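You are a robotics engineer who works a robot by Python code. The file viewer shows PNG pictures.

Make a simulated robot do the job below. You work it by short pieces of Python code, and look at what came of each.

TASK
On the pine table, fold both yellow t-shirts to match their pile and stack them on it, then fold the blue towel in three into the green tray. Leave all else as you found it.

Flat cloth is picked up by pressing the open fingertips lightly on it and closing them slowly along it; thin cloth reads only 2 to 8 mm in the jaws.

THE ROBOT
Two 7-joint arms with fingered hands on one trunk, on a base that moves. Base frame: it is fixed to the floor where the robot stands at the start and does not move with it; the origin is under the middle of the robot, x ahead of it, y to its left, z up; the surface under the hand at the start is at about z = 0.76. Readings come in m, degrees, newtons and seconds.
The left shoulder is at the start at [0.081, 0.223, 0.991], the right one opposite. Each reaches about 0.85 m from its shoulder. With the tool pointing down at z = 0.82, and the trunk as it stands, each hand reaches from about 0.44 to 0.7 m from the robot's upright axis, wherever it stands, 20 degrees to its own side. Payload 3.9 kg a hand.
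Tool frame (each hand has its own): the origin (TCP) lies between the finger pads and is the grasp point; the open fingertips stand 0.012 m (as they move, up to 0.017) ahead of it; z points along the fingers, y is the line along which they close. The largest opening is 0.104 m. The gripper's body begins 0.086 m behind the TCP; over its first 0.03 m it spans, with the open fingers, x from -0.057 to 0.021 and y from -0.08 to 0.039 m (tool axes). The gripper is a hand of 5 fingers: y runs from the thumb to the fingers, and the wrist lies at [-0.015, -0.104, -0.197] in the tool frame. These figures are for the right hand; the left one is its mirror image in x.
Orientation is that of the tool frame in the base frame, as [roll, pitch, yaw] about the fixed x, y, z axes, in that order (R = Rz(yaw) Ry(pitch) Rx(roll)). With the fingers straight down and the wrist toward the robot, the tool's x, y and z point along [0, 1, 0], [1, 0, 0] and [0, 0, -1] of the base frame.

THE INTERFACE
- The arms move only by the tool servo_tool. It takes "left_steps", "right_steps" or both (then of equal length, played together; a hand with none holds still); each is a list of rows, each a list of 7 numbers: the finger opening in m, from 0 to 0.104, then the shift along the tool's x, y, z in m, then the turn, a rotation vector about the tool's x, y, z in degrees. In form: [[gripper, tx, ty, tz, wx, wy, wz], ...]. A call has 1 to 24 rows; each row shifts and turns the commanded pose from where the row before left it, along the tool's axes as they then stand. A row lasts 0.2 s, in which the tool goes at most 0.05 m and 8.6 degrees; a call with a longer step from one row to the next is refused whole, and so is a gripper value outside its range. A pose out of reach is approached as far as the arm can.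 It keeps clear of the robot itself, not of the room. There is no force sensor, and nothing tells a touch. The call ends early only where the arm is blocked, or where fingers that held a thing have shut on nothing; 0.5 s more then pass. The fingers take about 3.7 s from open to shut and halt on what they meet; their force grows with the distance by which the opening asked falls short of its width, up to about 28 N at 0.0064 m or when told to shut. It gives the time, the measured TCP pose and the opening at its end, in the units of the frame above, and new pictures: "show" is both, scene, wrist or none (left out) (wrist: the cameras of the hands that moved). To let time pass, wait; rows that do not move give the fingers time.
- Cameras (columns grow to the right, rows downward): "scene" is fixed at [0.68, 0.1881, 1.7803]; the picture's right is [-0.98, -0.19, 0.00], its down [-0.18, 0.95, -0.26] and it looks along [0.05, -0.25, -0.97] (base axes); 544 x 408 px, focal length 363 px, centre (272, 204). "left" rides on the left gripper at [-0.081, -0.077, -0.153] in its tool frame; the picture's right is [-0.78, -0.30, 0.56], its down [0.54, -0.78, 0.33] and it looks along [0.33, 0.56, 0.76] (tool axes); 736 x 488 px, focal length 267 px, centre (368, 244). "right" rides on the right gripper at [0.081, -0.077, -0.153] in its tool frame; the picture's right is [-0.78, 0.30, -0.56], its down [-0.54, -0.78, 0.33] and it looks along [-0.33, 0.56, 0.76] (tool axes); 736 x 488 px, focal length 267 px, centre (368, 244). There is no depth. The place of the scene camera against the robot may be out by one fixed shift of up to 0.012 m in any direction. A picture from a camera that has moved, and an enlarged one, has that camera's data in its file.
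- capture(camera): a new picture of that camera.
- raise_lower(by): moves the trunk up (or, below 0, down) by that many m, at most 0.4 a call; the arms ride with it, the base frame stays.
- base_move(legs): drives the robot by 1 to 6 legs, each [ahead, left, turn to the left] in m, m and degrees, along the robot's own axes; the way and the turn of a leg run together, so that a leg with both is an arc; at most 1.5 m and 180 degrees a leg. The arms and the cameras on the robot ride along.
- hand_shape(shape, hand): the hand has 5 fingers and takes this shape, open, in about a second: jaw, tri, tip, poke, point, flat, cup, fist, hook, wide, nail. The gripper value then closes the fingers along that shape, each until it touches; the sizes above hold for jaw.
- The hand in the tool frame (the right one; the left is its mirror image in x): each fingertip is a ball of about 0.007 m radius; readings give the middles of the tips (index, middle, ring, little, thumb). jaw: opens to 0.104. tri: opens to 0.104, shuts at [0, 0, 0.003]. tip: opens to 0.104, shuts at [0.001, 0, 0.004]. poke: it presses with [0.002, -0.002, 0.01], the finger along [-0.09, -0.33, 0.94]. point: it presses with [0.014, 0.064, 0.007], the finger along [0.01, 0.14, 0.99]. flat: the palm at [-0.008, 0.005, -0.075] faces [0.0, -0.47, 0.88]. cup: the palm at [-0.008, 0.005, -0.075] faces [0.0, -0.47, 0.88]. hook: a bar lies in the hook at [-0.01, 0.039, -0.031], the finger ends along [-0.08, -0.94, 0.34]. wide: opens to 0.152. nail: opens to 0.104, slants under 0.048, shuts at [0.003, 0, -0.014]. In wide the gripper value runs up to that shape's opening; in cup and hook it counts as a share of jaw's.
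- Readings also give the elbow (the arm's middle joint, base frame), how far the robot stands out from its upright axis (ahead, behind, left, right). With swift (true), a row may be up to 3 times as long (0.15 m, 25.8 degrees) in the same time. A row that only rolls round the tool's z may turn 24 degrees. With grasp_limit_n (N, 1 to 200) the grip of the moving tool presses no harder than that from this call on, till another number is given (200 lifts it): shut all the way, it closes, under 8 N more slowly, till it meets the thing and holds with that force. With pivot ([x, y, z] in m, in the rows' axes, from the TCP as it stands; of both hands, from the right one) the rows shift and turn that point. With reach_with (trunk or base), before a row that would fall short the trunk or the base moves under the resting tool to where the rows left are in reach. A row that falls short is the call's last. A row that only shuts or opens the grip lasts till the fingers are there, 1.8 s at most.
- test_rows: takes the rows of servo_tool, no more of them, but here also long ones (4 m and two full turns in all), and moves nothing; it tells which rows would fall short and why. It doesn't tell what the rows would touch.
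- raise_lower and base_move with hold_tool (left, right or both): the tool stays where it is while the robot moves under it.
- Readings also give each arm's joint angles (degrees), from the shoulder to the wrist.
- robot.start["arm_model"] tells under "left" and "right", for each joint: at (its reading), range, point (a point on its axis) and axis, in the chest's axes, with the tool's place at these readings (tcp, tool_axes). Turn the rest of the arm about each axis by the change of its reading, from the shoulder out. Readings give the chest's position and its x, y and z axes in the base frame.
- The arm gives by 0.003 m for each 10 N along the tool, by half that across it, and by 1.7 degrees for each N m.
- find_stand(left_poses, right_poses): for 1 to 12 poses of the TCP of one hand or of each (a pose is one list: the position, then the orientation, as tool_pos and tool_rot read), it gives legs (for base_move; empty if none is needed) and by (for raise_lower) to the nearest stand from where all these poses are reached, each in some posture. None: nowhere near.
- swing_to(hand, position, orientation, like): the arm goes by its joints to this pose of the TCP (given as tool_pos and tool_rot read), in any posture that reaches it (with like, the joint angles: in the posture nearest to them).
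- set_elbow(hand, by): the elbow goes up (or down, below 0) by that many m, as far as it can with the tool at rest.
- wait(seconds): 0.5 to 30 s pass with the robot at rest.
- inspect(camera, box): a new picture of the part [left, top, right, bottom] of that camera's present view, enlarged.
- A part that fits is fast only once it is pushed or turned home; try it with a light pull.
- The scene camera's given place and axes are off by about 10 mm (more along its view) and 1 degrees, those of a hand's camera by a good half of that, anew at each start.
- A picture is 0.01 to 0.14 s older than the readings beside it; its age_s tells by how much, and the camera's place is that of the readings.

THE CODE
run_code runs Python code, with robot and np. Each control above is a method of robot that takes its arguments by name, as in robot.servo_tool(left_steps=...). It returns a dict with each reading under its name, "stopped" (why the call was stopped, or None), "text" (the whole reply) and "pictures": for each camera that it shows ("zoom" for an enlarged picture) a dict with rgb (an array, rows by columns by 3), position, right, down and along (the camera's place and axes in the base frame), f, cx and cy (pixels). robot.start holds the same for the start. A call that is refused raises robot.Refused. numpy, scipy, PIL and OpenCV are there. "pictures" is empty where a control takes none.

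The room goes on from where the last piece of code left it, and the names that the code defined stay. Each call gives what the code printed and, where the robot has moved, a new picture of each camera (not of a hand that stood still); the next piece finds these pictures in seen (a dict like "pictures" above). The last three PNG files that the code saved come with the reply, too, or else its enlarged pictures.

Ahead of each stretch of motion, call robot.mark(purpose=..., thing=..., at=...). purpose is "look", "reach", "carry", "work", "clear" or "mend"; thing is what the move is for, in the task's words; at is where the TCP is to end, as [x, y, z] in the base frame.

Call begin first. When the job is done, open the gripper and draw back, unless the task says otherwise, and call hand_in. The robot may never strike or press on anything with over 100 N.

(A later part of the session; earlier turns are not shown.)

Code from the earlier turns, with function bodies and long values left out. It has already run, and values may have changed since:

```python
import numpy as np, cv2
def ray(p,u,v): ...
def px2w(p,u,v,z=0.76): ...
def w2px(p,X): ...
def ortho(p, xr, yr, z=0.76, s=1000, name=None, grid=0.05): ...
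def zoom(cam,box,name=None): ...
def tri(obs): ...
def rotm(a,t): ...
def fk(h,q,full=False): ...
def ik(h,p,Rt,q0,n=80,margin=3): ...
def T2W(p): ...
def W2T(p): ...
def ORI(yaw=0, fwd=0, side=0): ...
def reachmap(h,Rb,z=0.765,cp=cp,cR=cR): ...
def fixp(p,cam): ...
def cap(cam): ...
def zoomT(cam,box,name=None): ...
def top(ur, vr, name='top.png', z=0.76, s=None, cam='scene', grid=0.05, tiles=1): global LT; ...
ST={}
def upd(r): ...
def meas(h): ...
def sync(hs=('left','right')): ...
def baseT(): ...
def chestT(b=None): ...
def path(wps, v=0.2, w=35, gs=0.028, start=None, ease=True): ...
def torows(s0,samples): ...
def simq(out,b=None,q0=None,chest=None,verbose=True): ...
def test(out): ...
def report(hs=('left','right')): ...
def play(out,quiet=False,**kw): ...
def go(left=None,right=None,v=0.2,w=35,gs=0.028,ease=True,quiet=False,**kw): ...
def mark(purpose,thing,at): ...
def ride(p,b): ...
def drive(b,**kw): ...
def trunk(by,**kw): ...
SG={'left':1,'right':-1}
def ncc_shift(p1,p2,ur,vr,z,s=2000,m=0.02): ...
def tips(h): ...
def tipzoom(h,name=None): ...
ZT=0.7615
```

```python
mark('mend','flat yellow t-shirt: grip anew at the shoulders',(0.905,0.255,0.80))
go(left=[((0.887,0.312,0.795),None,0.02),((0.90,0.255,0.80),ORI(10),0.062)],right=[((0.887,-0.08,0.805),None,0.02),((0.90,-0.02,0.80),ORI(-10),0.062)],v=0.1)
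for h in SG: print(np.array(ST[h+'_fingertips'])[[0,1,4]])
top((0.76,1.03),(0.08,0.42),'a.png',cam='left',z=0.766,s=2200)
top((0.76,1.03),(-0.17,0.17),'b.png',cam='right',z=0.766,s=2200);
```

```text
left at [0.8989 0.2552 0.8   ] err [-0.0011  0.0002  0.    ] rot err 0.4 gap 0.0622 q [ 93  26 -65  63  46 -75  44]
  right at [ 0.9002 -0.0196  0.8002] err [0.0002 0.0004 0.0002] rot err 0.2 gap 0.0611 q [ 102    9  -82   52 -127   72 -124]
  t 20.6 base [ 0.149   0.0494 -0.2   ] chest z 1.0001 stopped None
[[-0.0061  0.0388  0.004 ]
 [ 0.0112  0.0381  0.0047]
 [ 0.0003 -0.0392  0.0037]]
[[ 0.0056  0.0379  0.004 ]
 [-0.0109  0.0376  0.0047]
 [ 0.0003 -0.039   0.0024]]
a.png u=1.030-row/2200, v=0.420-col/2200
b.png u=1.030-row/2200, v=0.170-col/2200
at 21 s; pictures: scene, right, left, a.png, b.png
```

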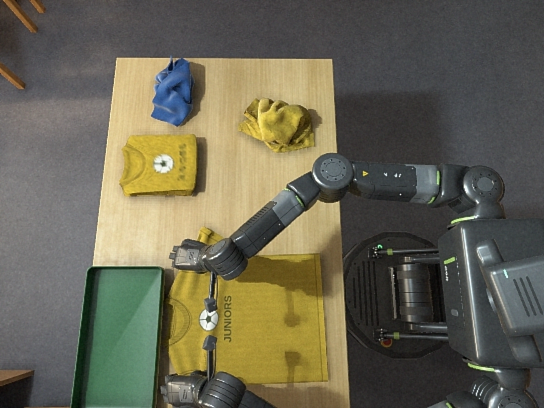

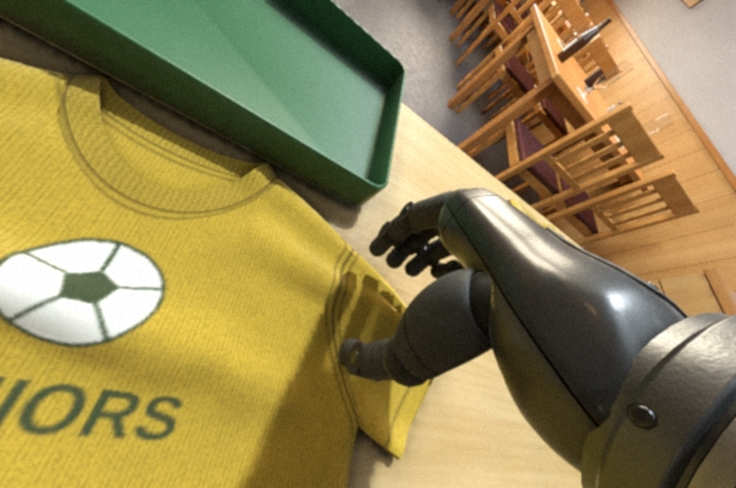

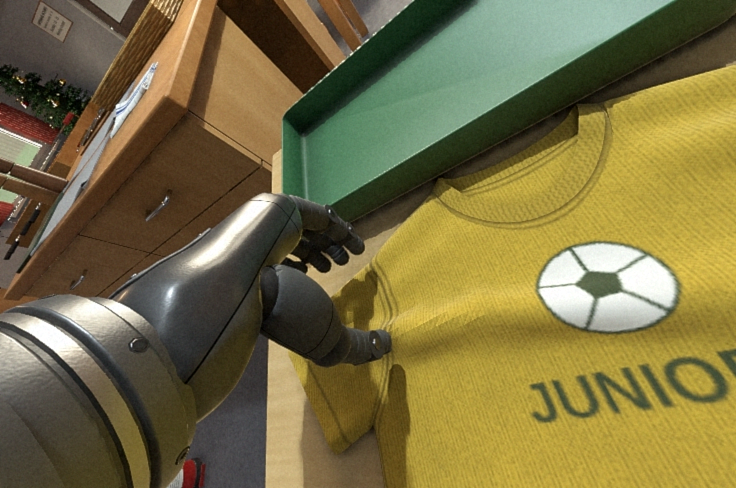

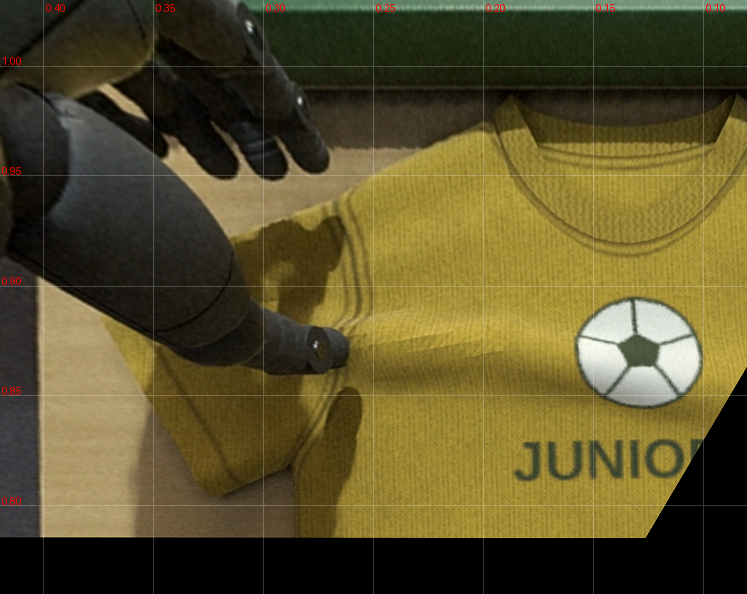

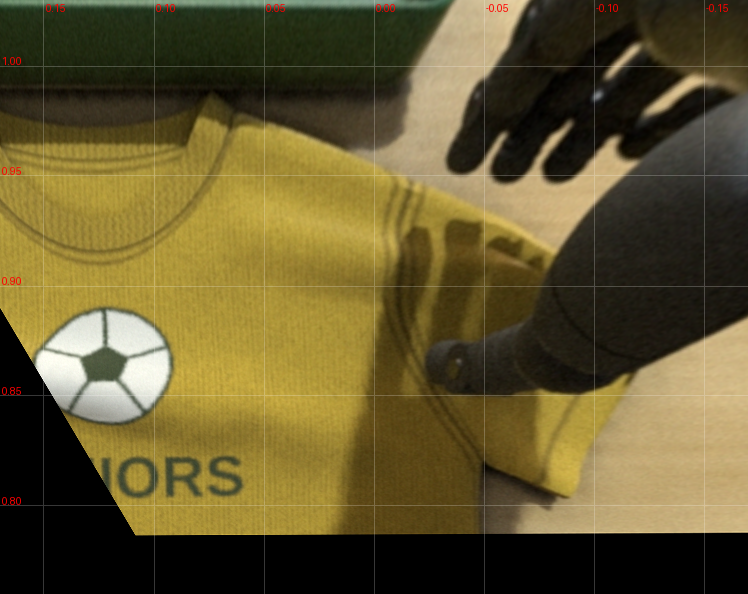

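```python
mark('reach','flat yellow t-shirt, by its shoulders',(0.891,0.255,0.772))
go(left=[((0.891,0.255,0.785),None,None),((0.891,0.255,0.771),None,None)],right=[((0.900,-0.005,0.785),None,None),((0.900,-0.005,0.7705),None,None)],v=[0.08,0.04])
tipzoom('left','a.png')
go(left=[(None,None,0.0)],right=[(None,None,0.0)],gs=0.022,ease=False,grasp_limit_n=12)
for h in SG: print(np.array(ST[h+'_fingertips'])[[0,1,4]], tips(h)[:,2])
tipzoom('left');tipzoom('right');
```

```text
left at [0.8903 0.2558 0.7736] err [-0.0007  0.0008  0.0026] rot err 0.5 gap 0.0622 q [ 90  27 -65  66  44 -73  46]
  right at [ 0.8999 -0.0042  0.773 ] err [-0.0001  0.0008  0.0025] rot err 0.3 gap 0.0614 q [ 100    7  -83   50 -128   70 -122]
  t 22.2 base [ 0.149   0.0494 -0.1   ] chest z 1.0004 stopped None
  left at [0.8904 0.2551 0.7732] err [-0.0006  0.0001  0.0022] rot err 0.4 gap 0.0128 q [ 90  27 -65  66  44 -73  46]
  right at [ 0.8999 -0.0048  0.7722] err [-0.0001  0.0002  0.0017] rot err 0.2 gap 0.0126 q [ 100    7  -83   50 -128   70 -122]
  t 26.9 base [ 0.149   0.0494 -0.2   ] chest z 1.0002 stopped None
[[-0.006   0.0136  0.003 ]
 [ 0.0114  0.0129  0.0031]
 [-0.0005 -0.0048 -0.0004]] [0.7703 0.7701 0.7727 0.7854 0.7736]
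[[ 0.0059  0.0116  0.0026]
 [-0.0112  0.0134  0.0035]
 [ 0.0018 -0.0048 -0.0001]] [0.7696 0.7687 0.7724 0.7838 0.7723]
at 27 s; pictures: scene, right, left, a.png, left_z.png, right_z.png
```

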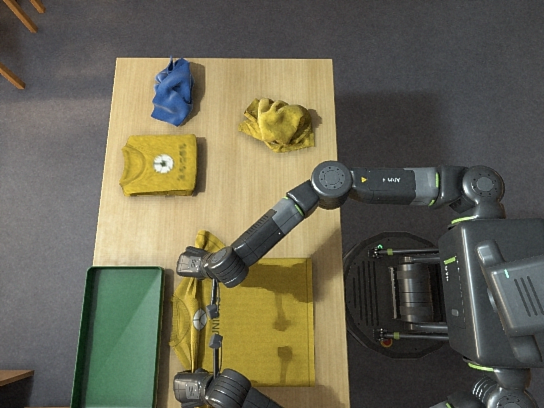

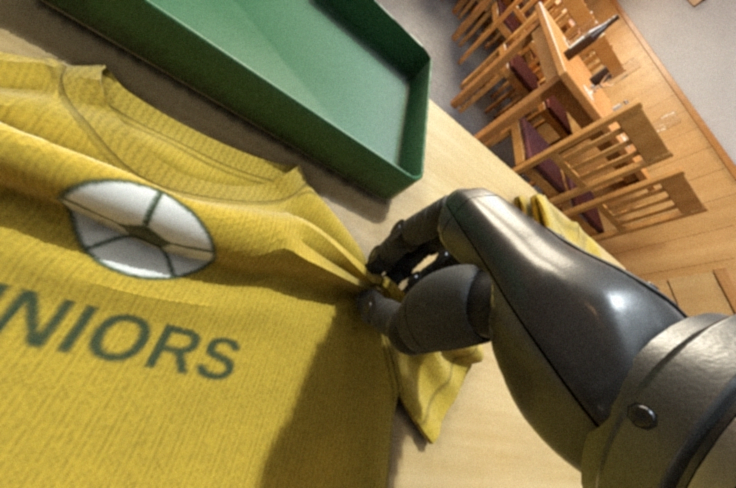

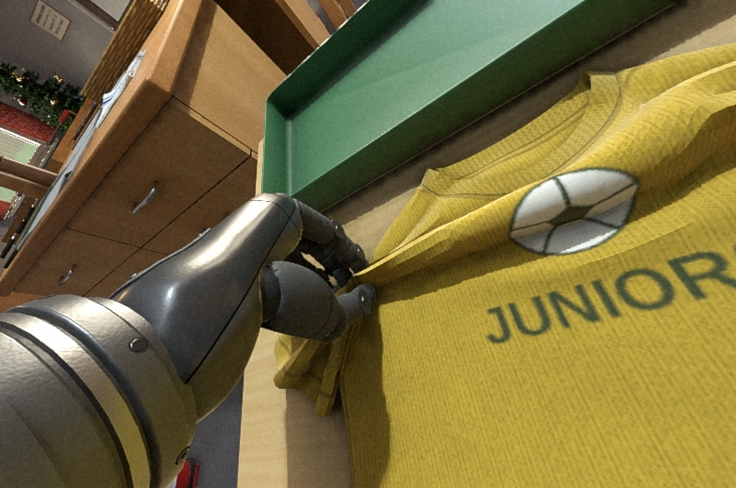

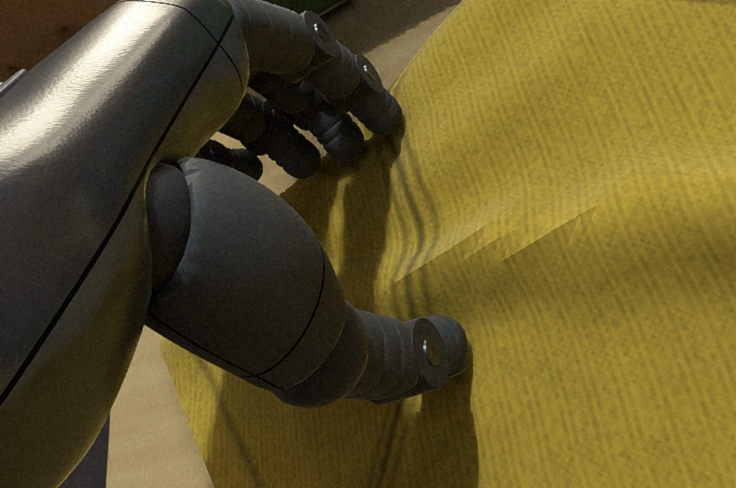

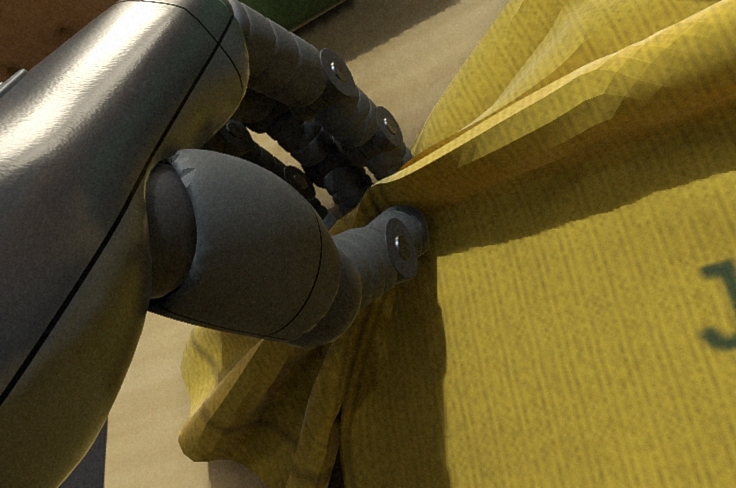

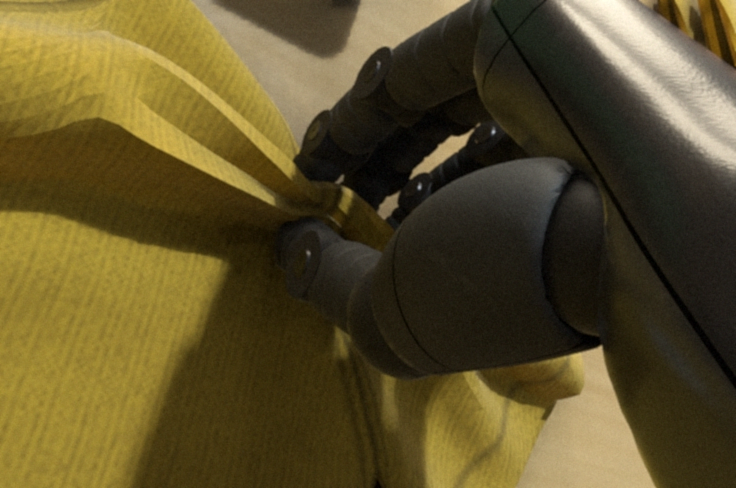

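```python
mark('work','flat yellow t-shirt: turn it over',(0.88,0.18,1.20))
go(left=[((0.888,0.255,0.81),None,None),((0.87,0.24,0.92),ORI(5,10),None)],right=[((0.895,-0.005,0.81),None,None),((0.87,-0.02,0.92),ORI(-5,10),None)],v=0.12)
for h in SG: print(np.array(ST[h+'_fingertips'])[[0,1,4]])
if min(ST['left_finger_gap'],ST['right_finger_gap'])>0.004:
    o=path({'left':[((0.86,0.19,1.08),ORI(0,30),None),((0.89,0.15,1.21),ORI(0,45),None)],'right':[((0.86,-0.07,1.08),ORI(0,30),None),((0.89,-0.11,1.21),ORI(0,45),None)]},v=0.16)
    simq(o); test(o); play(o)
```

```text
left at [0.8693 0.2405 0.921 ] err [-0.0007  0.0005  0.001 ] rot err 0.1 gap 0.0099 q [101  32 -63  80  48 -81  46]
  right at [ 0.8697 -0.0198  0.9203] err [-0.0003  0.0002  0.0003] rot err 0.2 gap 0.0086 q [ 110   18  -79   73 -129   78 -120]
  t 29.1 base [ 0.149   0.0494 -0.2   ] chest z 0.999 stopped None
[[-0.0054  0.0125  0.0037]
 [ 0.0108  0.0122  0.004 ]
 [-0.0022 -0.0045  0.0008]]
[[ 0.0061  0.0123  0.004 ]
 [-0.011   0.0104  0.0031]
 [ 0.0016 -0.0036  0.0003]]
left 11 bad [] 
  min [102.  18. -63.  70.  32. -81.  45.] max [122.  32. -61.  86.  47. -71.  48.]
right 11 bad [] 
  min [ 111.   19.  -79.   73. -137.   64. -133.] max [ 127.   29.  -72.   84. -129.   78. -120.]
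every row is in reach
left fingertips at the last pose, as now bent (base frame): [[0.858, 0.31, 1.217], [0.854, 0.326, 1.216], [0.846, 0.342, 1.215], [0.835, 0.355, 1.225], [0.843, 0.311, 1.206]]
right fingertips at the last pose, as now bent (base frame): [[0.904, 0.065, 1.216], [0.906, 0.048, 1.216], [0.905, 0.031, 1.216], [0.901, 0.015, 1.226], [0.892, 0.057, 1.207]]
  left at [0.8886 0.1503 1.2109] err [-0.0014  0.0003  0.0009] rot err 0.2 gap 0.0098 q [121  18 -60  71  32 -71  45]
  right at [ 0.8902 -0.1105  1.2107] err [ 0.0002 -0.0005  0.0007] rot err 0.2 gap 0.0083 q [ 128   28  -72   73 -137   64 -132]
  t 32.1 base [ 0.149   0.0494 -0.1   ] chest z 0.9998 stopped None
at 32 s; pictures: scene, right, left
```

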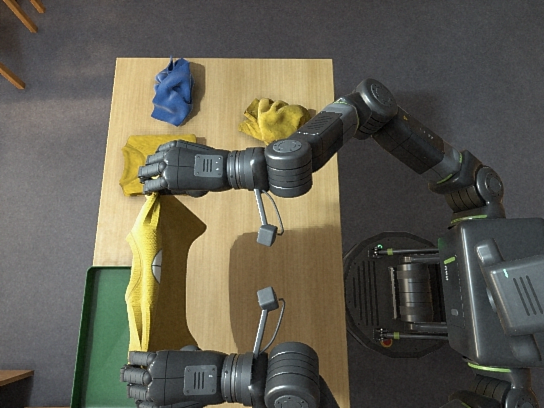

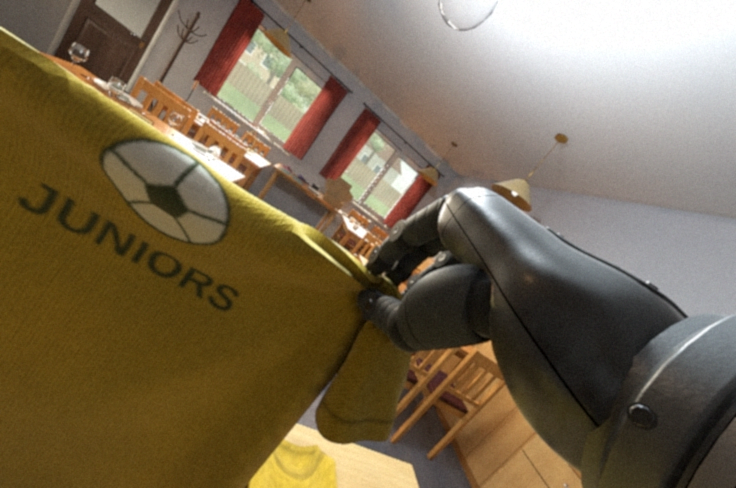

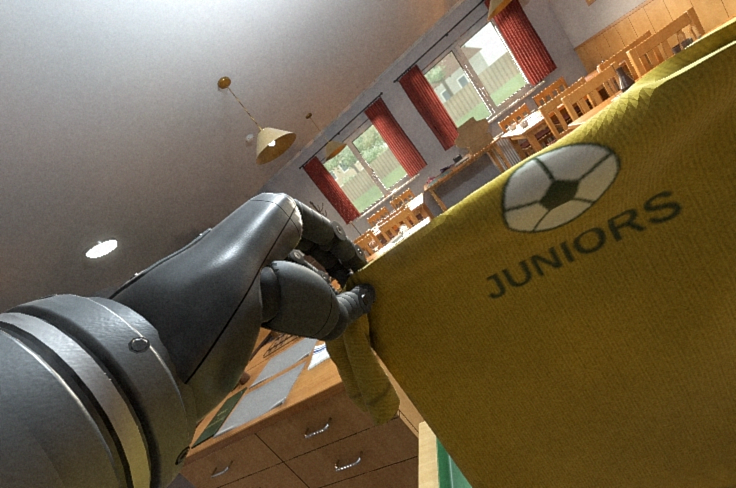

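```python
def both(L,vc,hw,yaw=0):
    return {h:[((u,vc+s*hw,z),ORI(s*yaw,p),g) for u,z,p,g in L] for h,s in SG.items()}
wp=both([(0.955,1.16,45,None),(0.95,1.115,45,None),(0.90,1.05,40,None),(0.79,0.925,30,None),(0.69,0.83,22,None),(0.635,0.795,18,None)],0.02,0.131)
o=path(wp,v=[0.1,0.1,0.15,0.15,0.15,0.1]); simq(o); r=test(o)
```

```text
left 24 bad [] 
  min [  79.   14.  -74.   56.   20. -101.   43.] max [121.  39. -60. 137.  31. -59.  81.]
right 24 bad [] 
  min [  92.   22.  -86.   59. -155.   52. -135.] max [ 127.   54.  -73.  140. -137.   88.  -93.]
every row is in reach
left fingertips at the last pose, as now bent (base frame): [[0.61, 0.264, 0.795], [0.606, 0.28, 0.795], [0.597, 0.296, 0.796], [0.592, 0.31, 0.809], [0.592, 0.264, 0.794]]
right fingertips at the last pose, as now bent (base frame): [[0.656, 0.017, 0.796], [0.657, 0.0, 0.796], [0.656, -0.016, 0.797], [0.657, -0.031, 0.809], [0.64, 0.009, 0.793]]
at 34 s; pictures: scene
```

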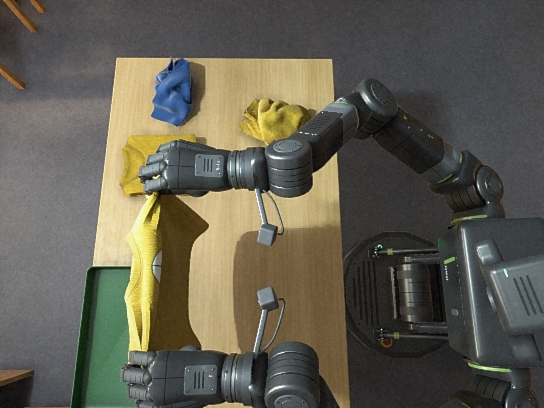

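```python
mark('work','flat yellow t-shirt: lay it face down',(0.635,0.151,0.795))
play(o)
top((0.48,1.03),(-0.30,0.34),'a.png',z=0.765,tiles=2);
```

```text
left at [0.6341 0.151  0.7951] err [-0.0009  0.      0.0001] rot err 0.2 gap 0.0098 q [  79   39  -73  138   20 -102   81]
  right at [ 0.6348 -0.1115  0.7952] err [-0.0002 -0.0005  0.0002] rot err 0.1 gap 0.0082 q [  91   54  -84  141 -155   89  -94]
  t 39.5 base [ 0.149   0.0494 -0.2   ] chest z 0.9993 stopped None
a.png u=1.030-row/1719, v=0.340-col/1719
at 40 s; pictures: scene, right, left, a.png
```

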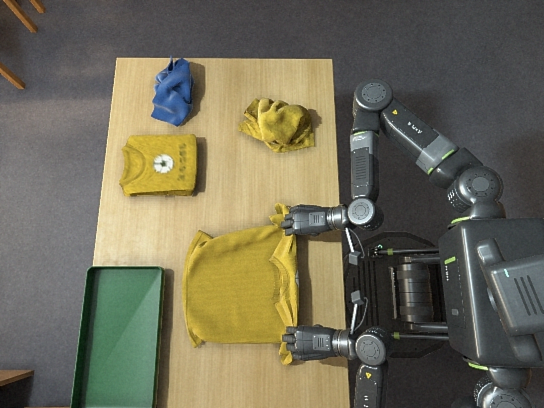

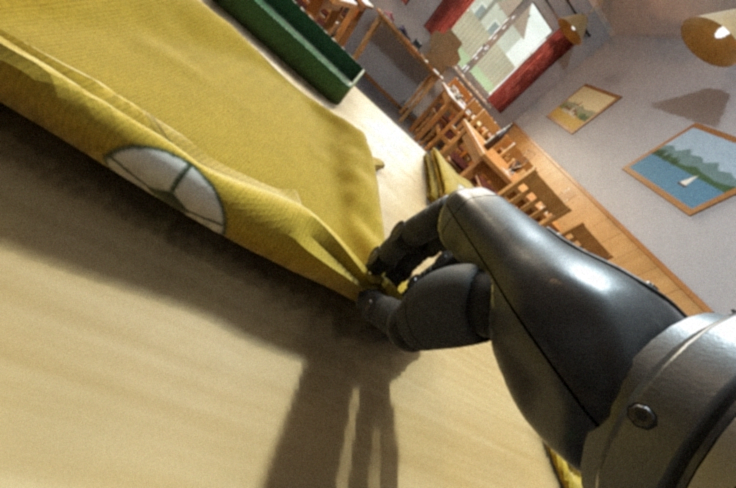

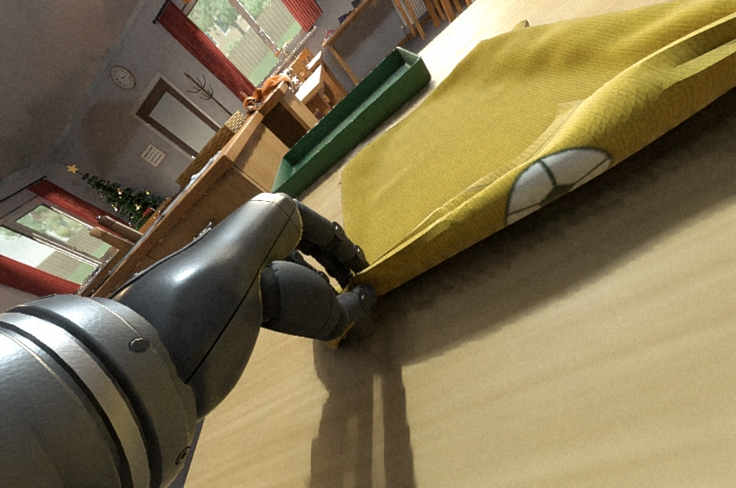

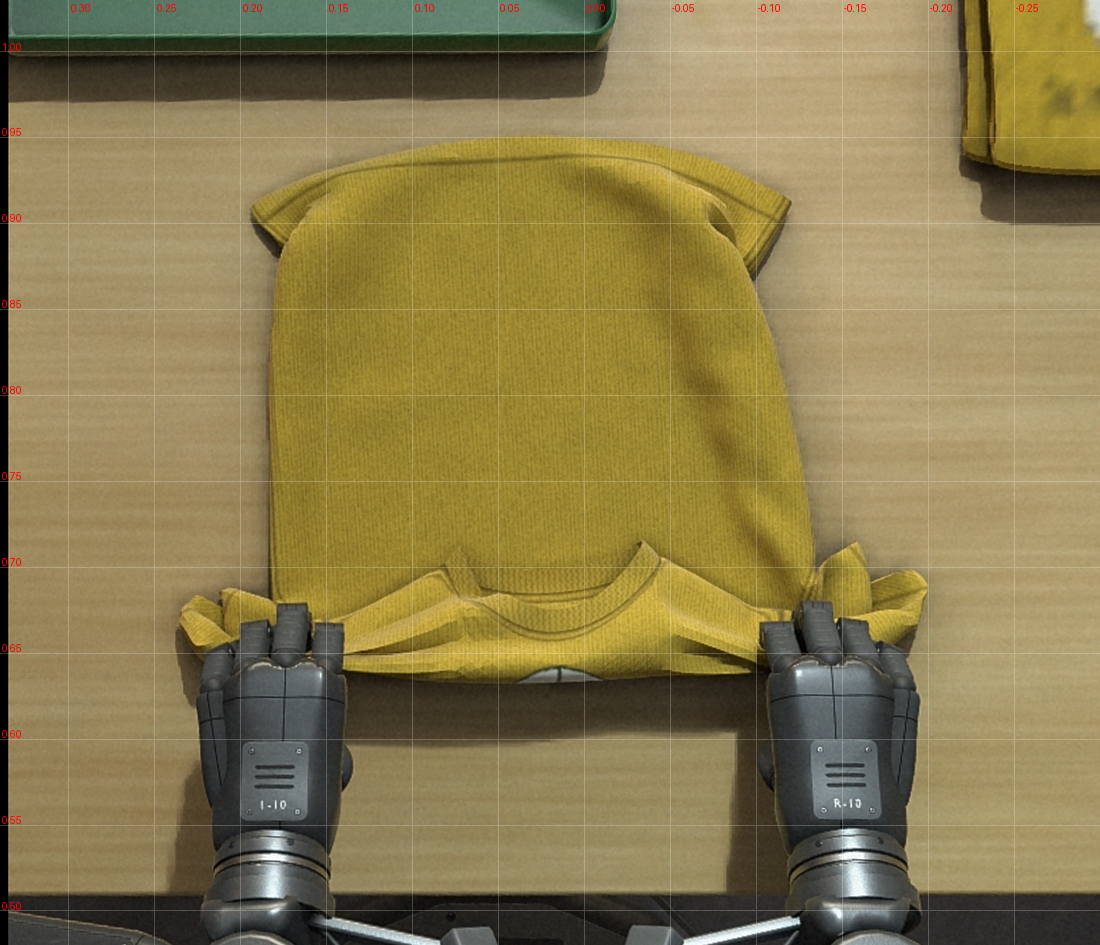

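```python
mark('clear','flat yellow t-shirt',(0.635,0.151,0.83))
wp=both([(0.630,0.781,10,None)],0.02,0.131); go(**wp,v=0.08,quiet=True)
wp=both([(0.622,0.783,8,0.035)],0.02,0.131); go(**wp,v=0.08,quiet=True,ease=False)
wp=both([(0.63,0.83,0,None)],0.02,0.131,yaw=-10); go(**wp,v=0.12)
top((0.48,1.03),(-0.30,0.34),'a.png',z=0.765,tiles=2);
```

```text
left at [0.629  0.1519 0.8298] err [-0.001   0.0009 -0.0002] rot err 0.2 gap 0.0346 q [ 87  39 -62 128  53 -98  66]
  right at [ 0.6296 -0.1117  0.8301] err [-0.0004 -0.0007  0.0001] rot err 0.1 gap 0.0338 q [ 101   54  -78  130 -119   83 -114]
  t 43.7 base [ 0.1491  0.0494 -0.2   ] chest z 1.0006 stopped None
a.png u=1.030-row/1719, v=0.340-col/1719
at 44 s; pictures: scene, right, left, a.png
```

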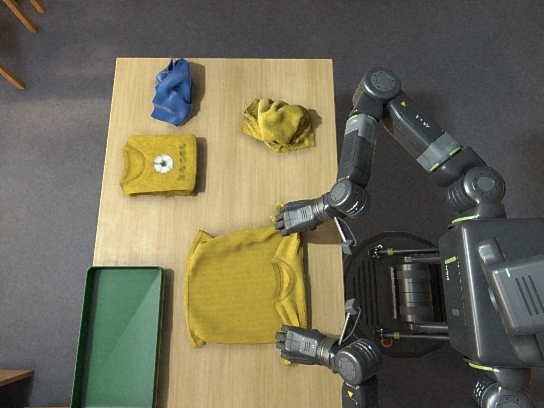

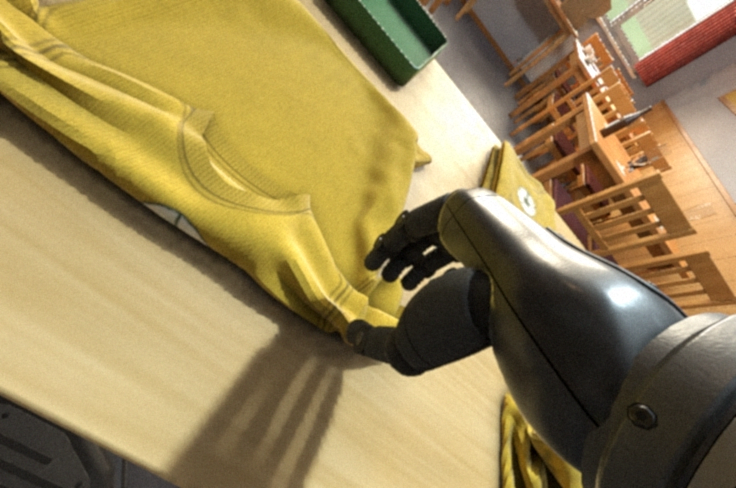

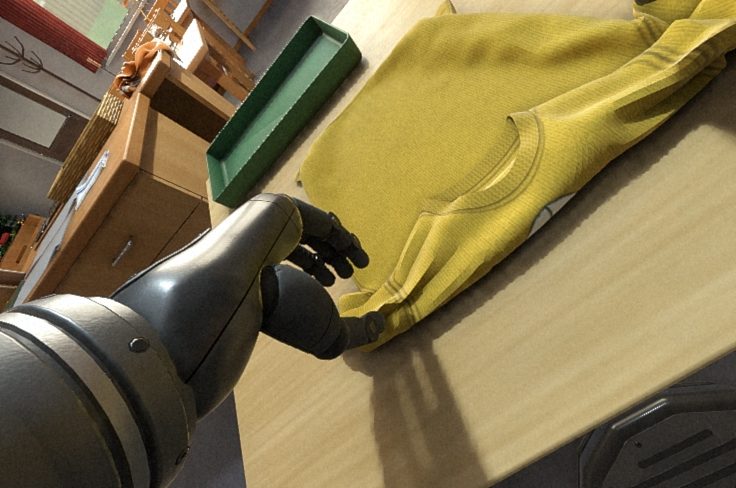

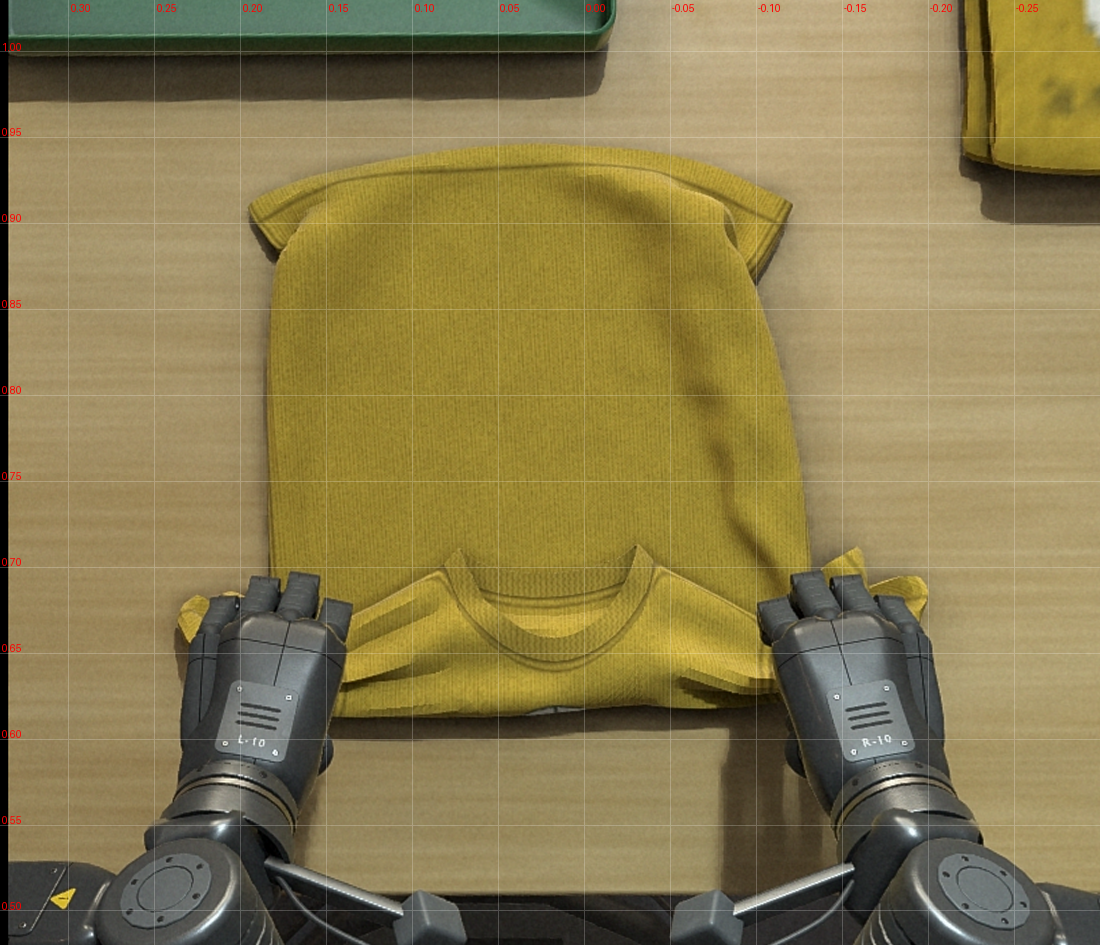

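```python
wp={'left':[((0.652,0.101,0.805),ORI(-28,-10),None),((0.652,0.099,0.780),None,None),((0.585,0.099,0.779),None,None),((0.515,0.10,0.779),ORI(-32,-10),None)],
'right':[((0.656,-0.063,0.805),ORI(28,-10),None),((0.656,-0.061,0.780),None,None),((0.587,-0.061,0.779),None,None),((0.517,-0.062,0.779),ORI(32,-10),None)]}
o=path(wp,v=[0.1,0.05,0.07,0.07]); simq(o); r=test(o)
for h in SG:
    p,R,g=o[h][7]; print(np.array(ST[h+'_fingertips'])@R.T+p)
```

```text
left 17 bad [] 
  min [ 80.  32. -66. 111.  54. -96.  45.] max [ 87.  38. -63. 139.  63. -85.  63.]
right 17 bad [] 
  min [  94.   45.  -80.  113. -118.   72. -138.] max [ 100.   54.  -78.  141. -106.   81. -118.]
every row is in reach
left fingertips at the last pose, as now bent (base frame): [[0.506, 0.18, 0.772], [0.512, 0.196, 0.771], [0.52, 0.212, 0.772], [0.529, 0.225, 0.783], [0.463, 0.204, 0.78]]
right fingertips at the last pose, as now bent (base frame): [[0.532, 0.057, 0.773], [0.544, 0.044, 0.771], [0.556, 0.032, 0.773], [0.569, 0.023, 0.784], [0.5, 0.018, 0.78]]
[[0.6561 0.0825 0.7723]
 [0.6636 0.0974 0.7704]
 [0.6734 0.112  0.7716]
 [0.6842 0.1249 0.7831]
 [0.6166 0.1105 0.7811]]
[[ 0.6604 -0.0441  0.7723]
 [ 0.6684 -0.0593  0.7703]
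 [ 0.6767 -0.0739  0.7733]
 [ 0.6876 -0.0855  0.7843]
 [ 0.6185 -0.0732  0.7805]]
at 44 s; pictures: scene
```

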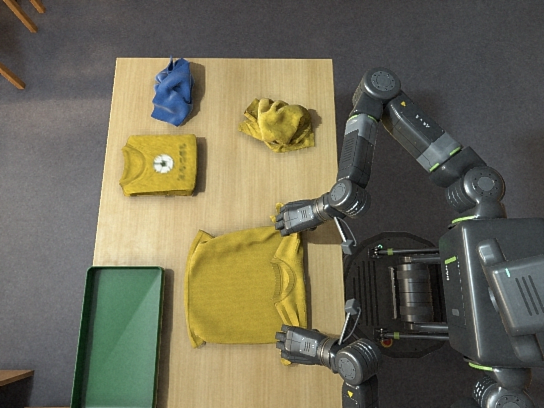

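```python
mark('mend','flat yellow t-shirt: stroke the folded-over yoke open',(0.52,0.10,0.781))
wp={'left':[((0.657,0.101,0.808),ORI(-28,-10),None),((0.657,0.099,0.783),None,None),((0.64,0.099,0.782),None,None),((0.59,0.099,0.782),None,None)],
'right':[((0.661,-0.063,0.808),ORI(28,-10),None),((0.661,-0.061,0.783),None,None),((0.643,-0.061,0.782),None,None),((0.592,-0.061,0.782),None,None)]}
go(**wp,v=[0.1,0.05,0.06,0.07])
top((0.48,1.03),(-0.30,0.34),'a.png',z=0.765,tiles=2);
```

```text
left at [0.5897 0.0999 0.782 ] err [-0.0003  0.0009  0.    ] rot err 0.4 gap 0.0346 q [ 82  35 -65 125  60 -90  54]
  right at [ 0.5918 -0.0615  0.7823] err [-0.0002 -0.0005  0.0003] rot err 0.4 gap 0.0338 q [  96   50  -80  128 -111   74 -128]
  t 46.5 base [ 0.149   0.0494 -0.2   ] chest z 0.9995 stopped None
a.png u=1.030-row/1719, v=0.340-col/1719
at 47 s; pictures: scene, right, left, a.png
```

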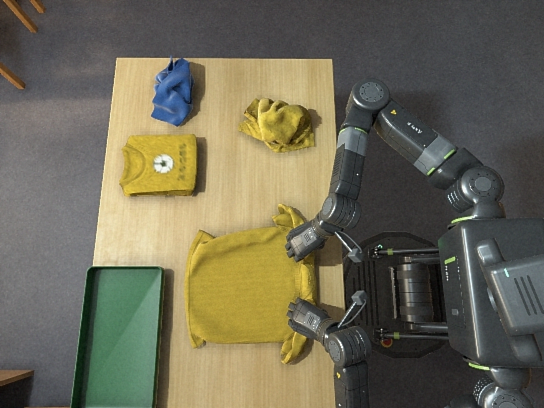

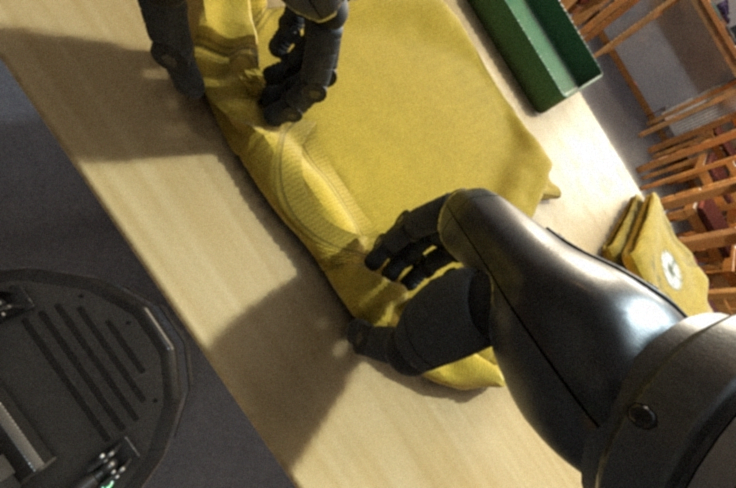

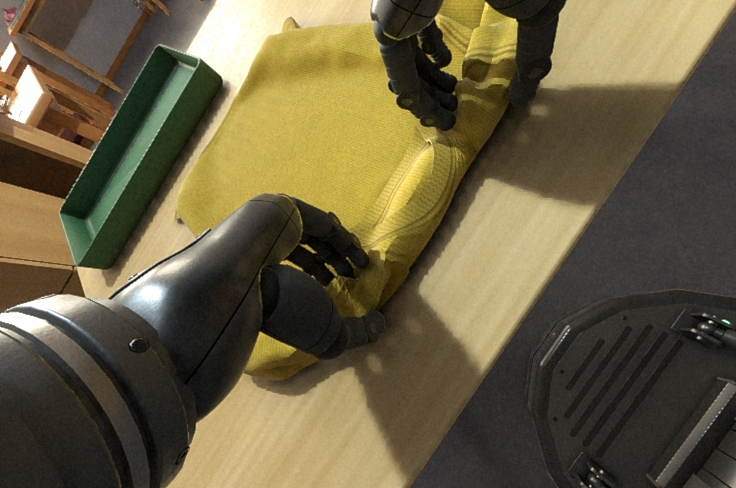

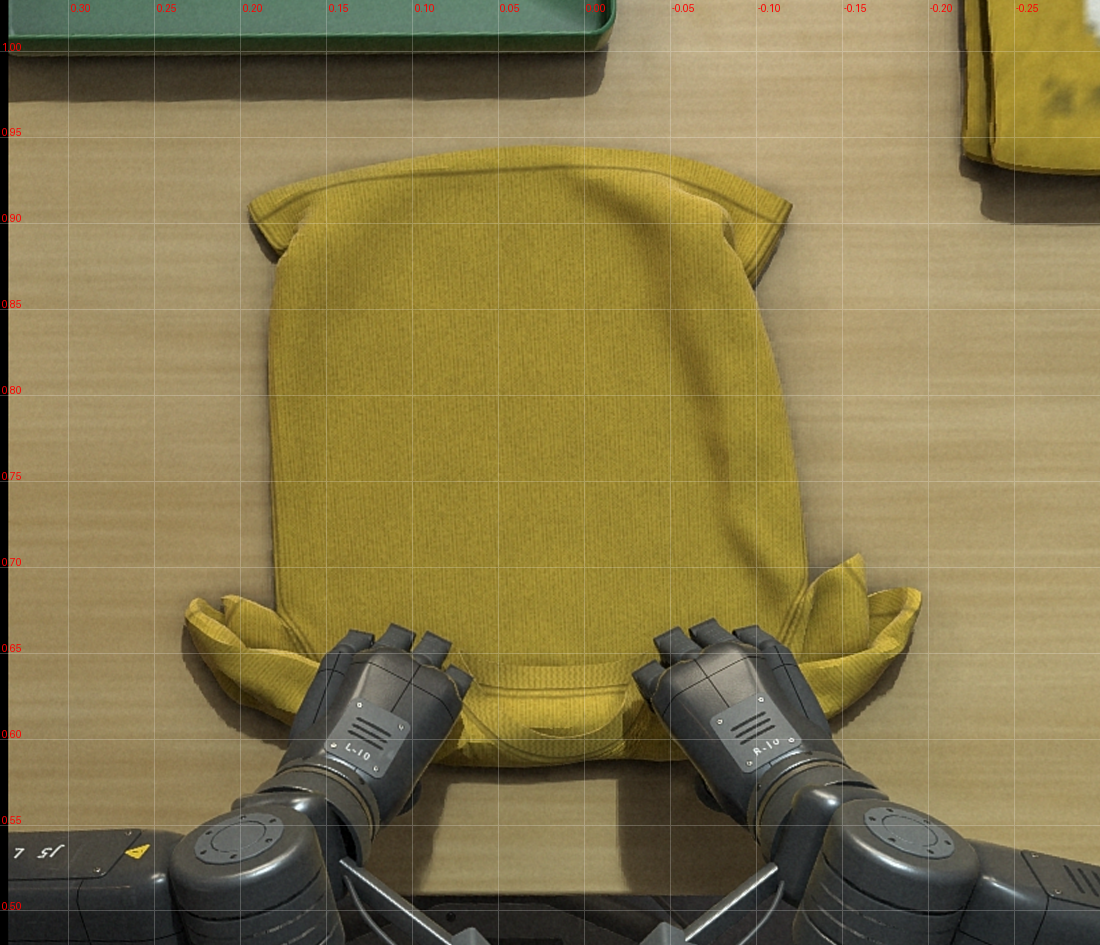

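```python
wp={'left':[((0.545,0.10,0.781),ORI(-30,-10),None),((0.505,0.102,0.781),ORI(-33,-10),None),((0.50,0.125,0.82),ORI(-33,-8),None)],
'right':[((0.547,-0.062,0.781),ORI(30,-10),None),((0.507,-0.064,0.781),ORI(33,-10),None),((0.505,-0.085,0.82),ORI(33,-8),None)]}
o=path(wp,v=[0.07,0.07,0.1]); simq(o); r=test(o)
if 'every row' in r['text']: play(o)
top((0.48,1.03),(-0.30,0.34),'a.png',z=0.765,tiles=2);
```

```text
left 10 bad [(7, np.float64(0.004)), (8, np.float64(0.009)), (9, np.float64(0.011))] 
  min [ 80.  35. -65. 126.  60. -96.  55.] max [ 84.  40. -58. 141.  70. -90.  62.]
right 10 bad [(5, np.float64(0.003)), (6, np.float64(0.009)), (7, np.float64(0.012)), (8, np.float64(0.015)), (9, np.float64(0.015))] 
  min [  95.   50.  -80.  128. -112.   75. -129.] max [ 101.   59.  -76.  141. -101.   76. -123.]
right hand would fall short: row 9 (row 9: joint 4 at its end (1 is at the shoulder); short by 0.022 m and 1.0 degrees; the last pose is in reach with the trunk moved by 0.05 m; with reach_with the robot looks for a place from which the rows are in reach)
left fingertips at the last pose, as now bent (base frame): [[0.487, 0.202, 0.814], [0.494, 0.217, 0.812], [0.501, 0.233, 0.814], [0.51, 0.246, 0.826], [0.444, 0.226, 0.82]]
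right fingertips at the last pose, as now bent (base frame): [[0.525, 0.032, 0.814], [0.537, 0.02, 0.813], [0.549, 0.007, 0.815], [0.562, -0.001, 0.826], [0.493, -0.007, 0.82]]
a.png u=1.030-row/1719, v=0.340-col/1719
at 47 s; pictures: scene, a.png
```

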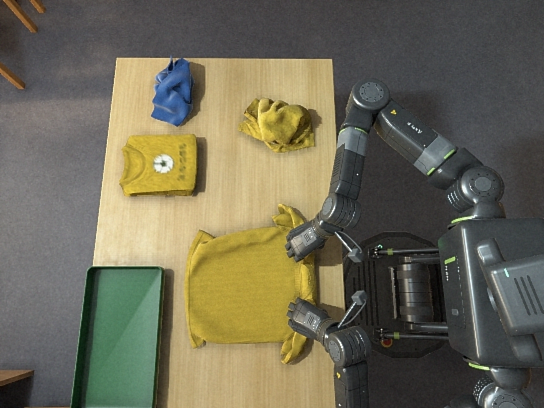

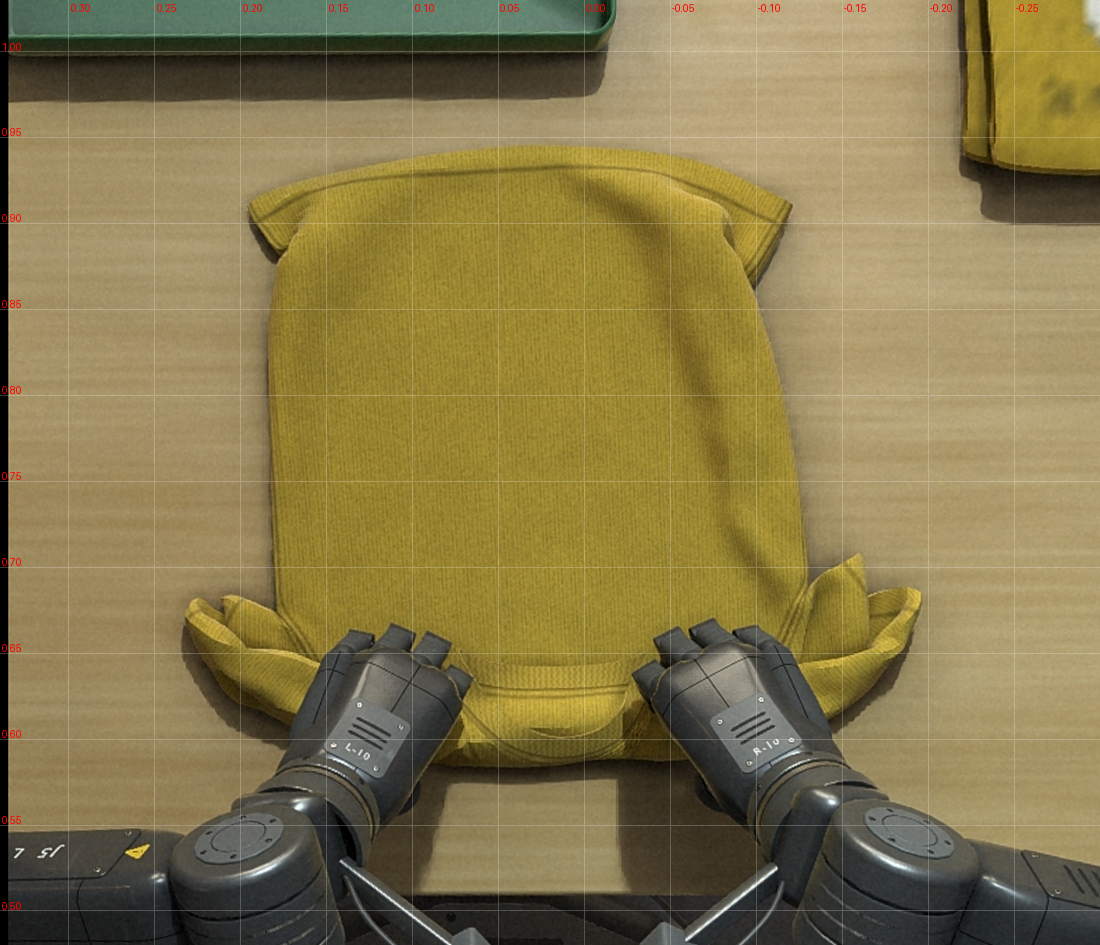

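```python
def tipmodel(h,g):
    a=g/2+0.0075; s=1 if h=='right' else -1
    return np.array([[s*0.006,a,0.004],[-s*0.011,a,0.0043],[-s*0.0275,a+0.001,0],[-s*0.042,a+0.002,-0.012],[0,-a-0.0005,0.003]])
def ztouch(h,R,g,gapz=0):
    return ZT+gapz+0.007-(tipmodel(h,g)@R.T)[:,2].min()
wp={}
for h,s,v0 in(('left',1,0.10),('right',-1,-0.062)):
    Ra,Rb=ORI(-s*30,-14),ORI(-s*30,-20)
    wp[h]=[((0.548,v0,ztouch(h,Ra,0.035,0.003)),Ra,None),((0.507,v0,ztouch(h,Rb,0.035,0.003)),Rb,None),((0.507,v0+s*0.005,0.825),Rb,None)]
o=path(wp,v=[0.07,0.07,0.1]); simq(o); r=test(o)
if 'every row' in r['text']: play(o)
top((0.48,1.03),(-0.30,0.34),'a.png',z=0.765,tiles=2);
```

```text
left 10 bad [] 
  min [ 81.  35. -65. 125.  61. -98.  54.] max [ 86.  36. -59. 134.  78. -90.  63.]
right 10 bad [] 
  min [  96.   50.  -80.  128. -110.   75. -128.] max [ 101.   53.  -75.  137.  -93.   81. -123.]
every row is in reach
left fingertips at the last pose, as now bent (base frame): [[0.496, 0.184, 0.815], [0.502, 0.2, 0.812], [0.508, 0.216, 0.812], [0.519, 0.23, 0.821], [0.455, 0.206, 0.83]]
right fingertips at the last pose, as now bent (base frame): [[0.523, 0.049, 0.815], [0.533, 0.036, 0.812], [0.545, 0.023, 0.813], [0.559, 0.014, 0.821], [0.491, 0.011, 0.83]]
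  left at [0.5067 0.1062 0.8247] err [-0.0003  0.0012 -0.0003] rot err 0.2 gap 0.0347 q [ 85  35 -58 134  78 -99  64]
  right at [ 0.5059 -0.0677  0.8248] err [-0.0011 -0.0007 -0.0002] rot err 0.2 gap 0.035 q [ 100   53  -74  136  -93   82 -123]
  t 49.1 base [ 0.149   0.0494 -0.2   ] chest z 0.9995 stopped None
a.png u=1.030-row/1719, v=0.340-col/1719
at 49 s; pictures: scene, right, left, a.png
```

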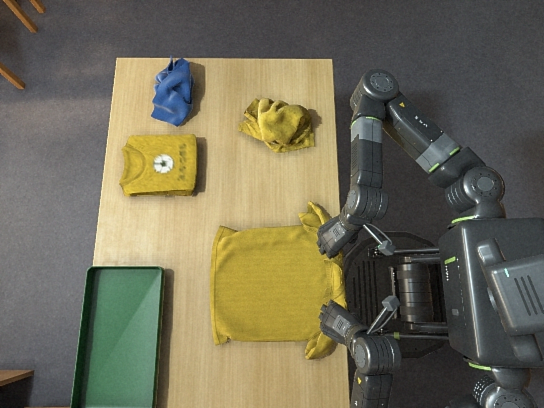

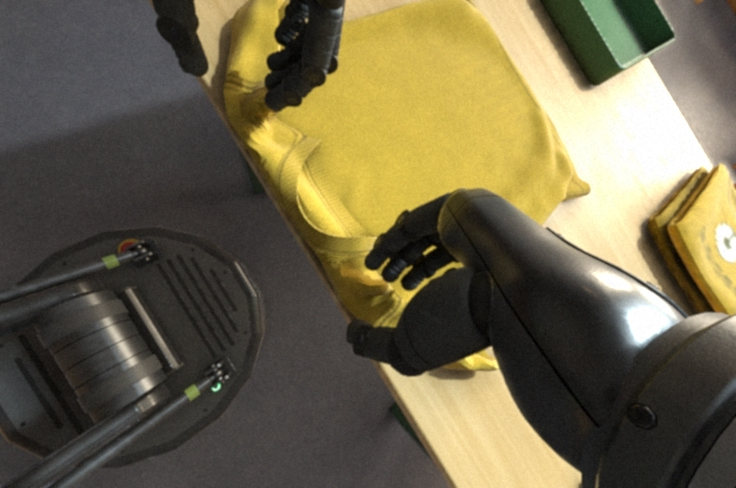

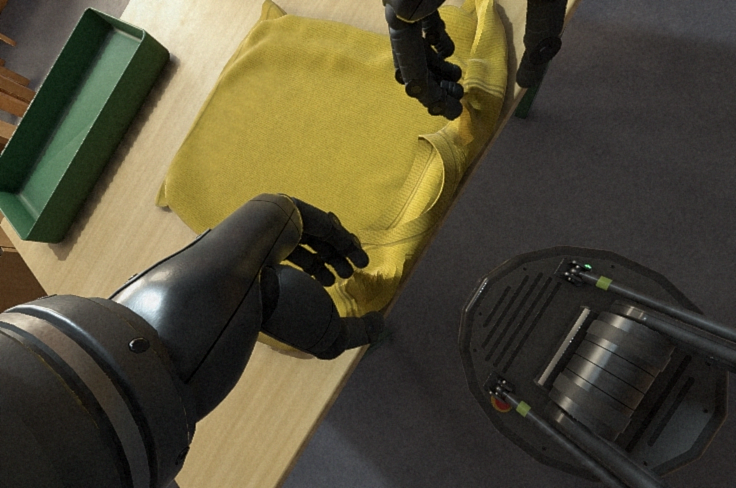

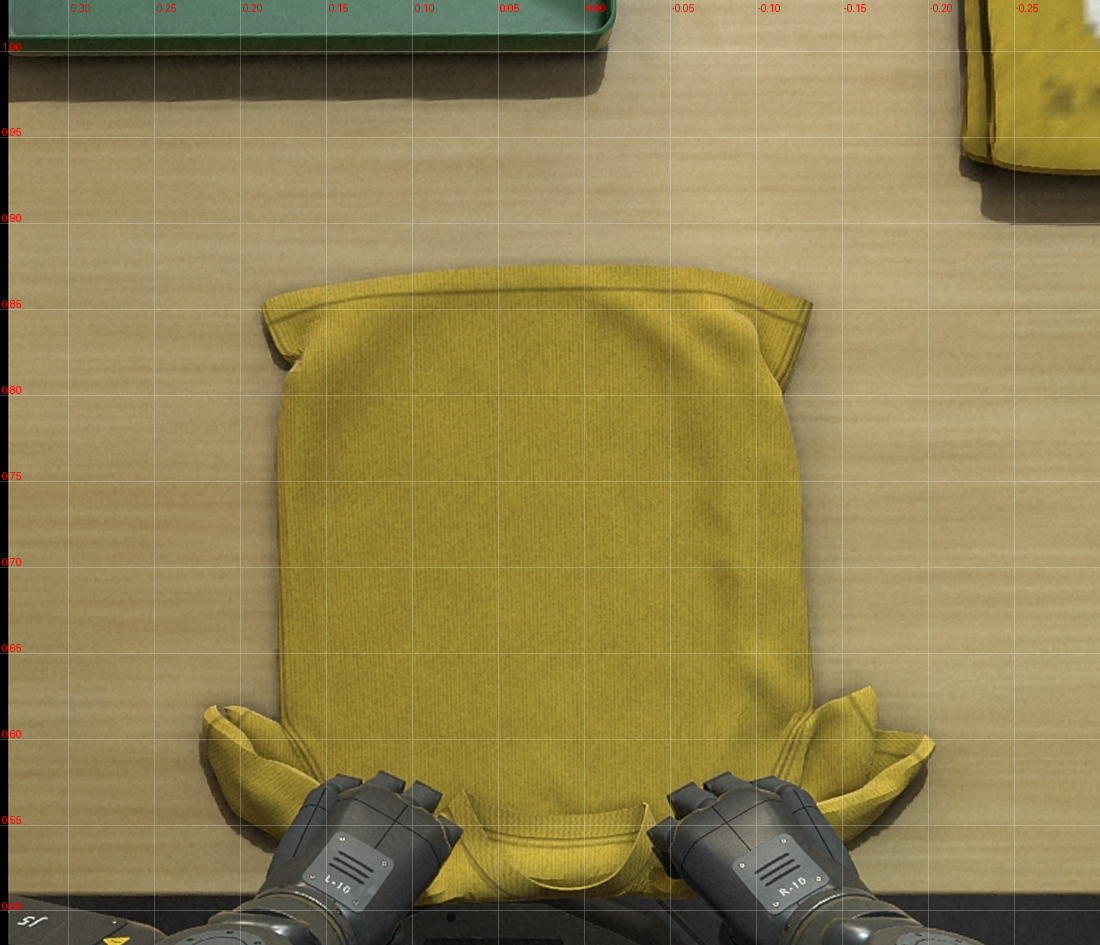

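```python
mark('mend','flat yellow t-shirt: take its hem corners',(0.81,0.165,0.81))
wp={'left':[((0.65,0.15,0.86),ORI(-15,-15),None),((0.812,0.165,0.812),ORI(0,-14),0.06)],'right':[((0.65,-0.10,0.86),ORI(15,-15),None),((0.812,-0.110,0.812),ORI(0,-14),0.06)]}
o=path(wp); simq(o); play(o)
top((0.72,0.95),(0.0,0.25),'a.png',cam='left',z=0.765,s=2500)
top((0.72,0.95),(-0.2,0.05),'b.png',cam='right',z=0.765,s=2500);
```

```text
left 10 bad [] 
  min [  86.   21.  -65.   71.   58. -101.   43.] max [ 95.  36. -57. 130.  78. -90.  62.]
right 10 bad [] 
  min [ 101.   29.  -81.   72. -109.   81. -137.] max [ 106.   53.  -73.  133.  -93.   87. -125.]
  left at [0.8116 0.1665 0.8125] err [-0.0004  0.0015  0.0005] rot err 0.2 gap 0.0579 q [ 95  22 -65  72  58 -91  43]
  right at [ 0.8109 -0.1108  0.8122] err [-0.0011 -0.0008  0.0002] rot err 0.2 gap 0.059 q [ 104   29  -82   74 -109   81 -136]
  t 51.6 base [ 0.149   0.0494 -0.2   ] chest z 1.0001 stopped None
a.png u=0.950-row/2500, v=0.250-col/2500
b.png u=0.950-row/2500, v=0.050-col/2500
at 52 s; pictures: scene, right, left, a.png, b.png
```

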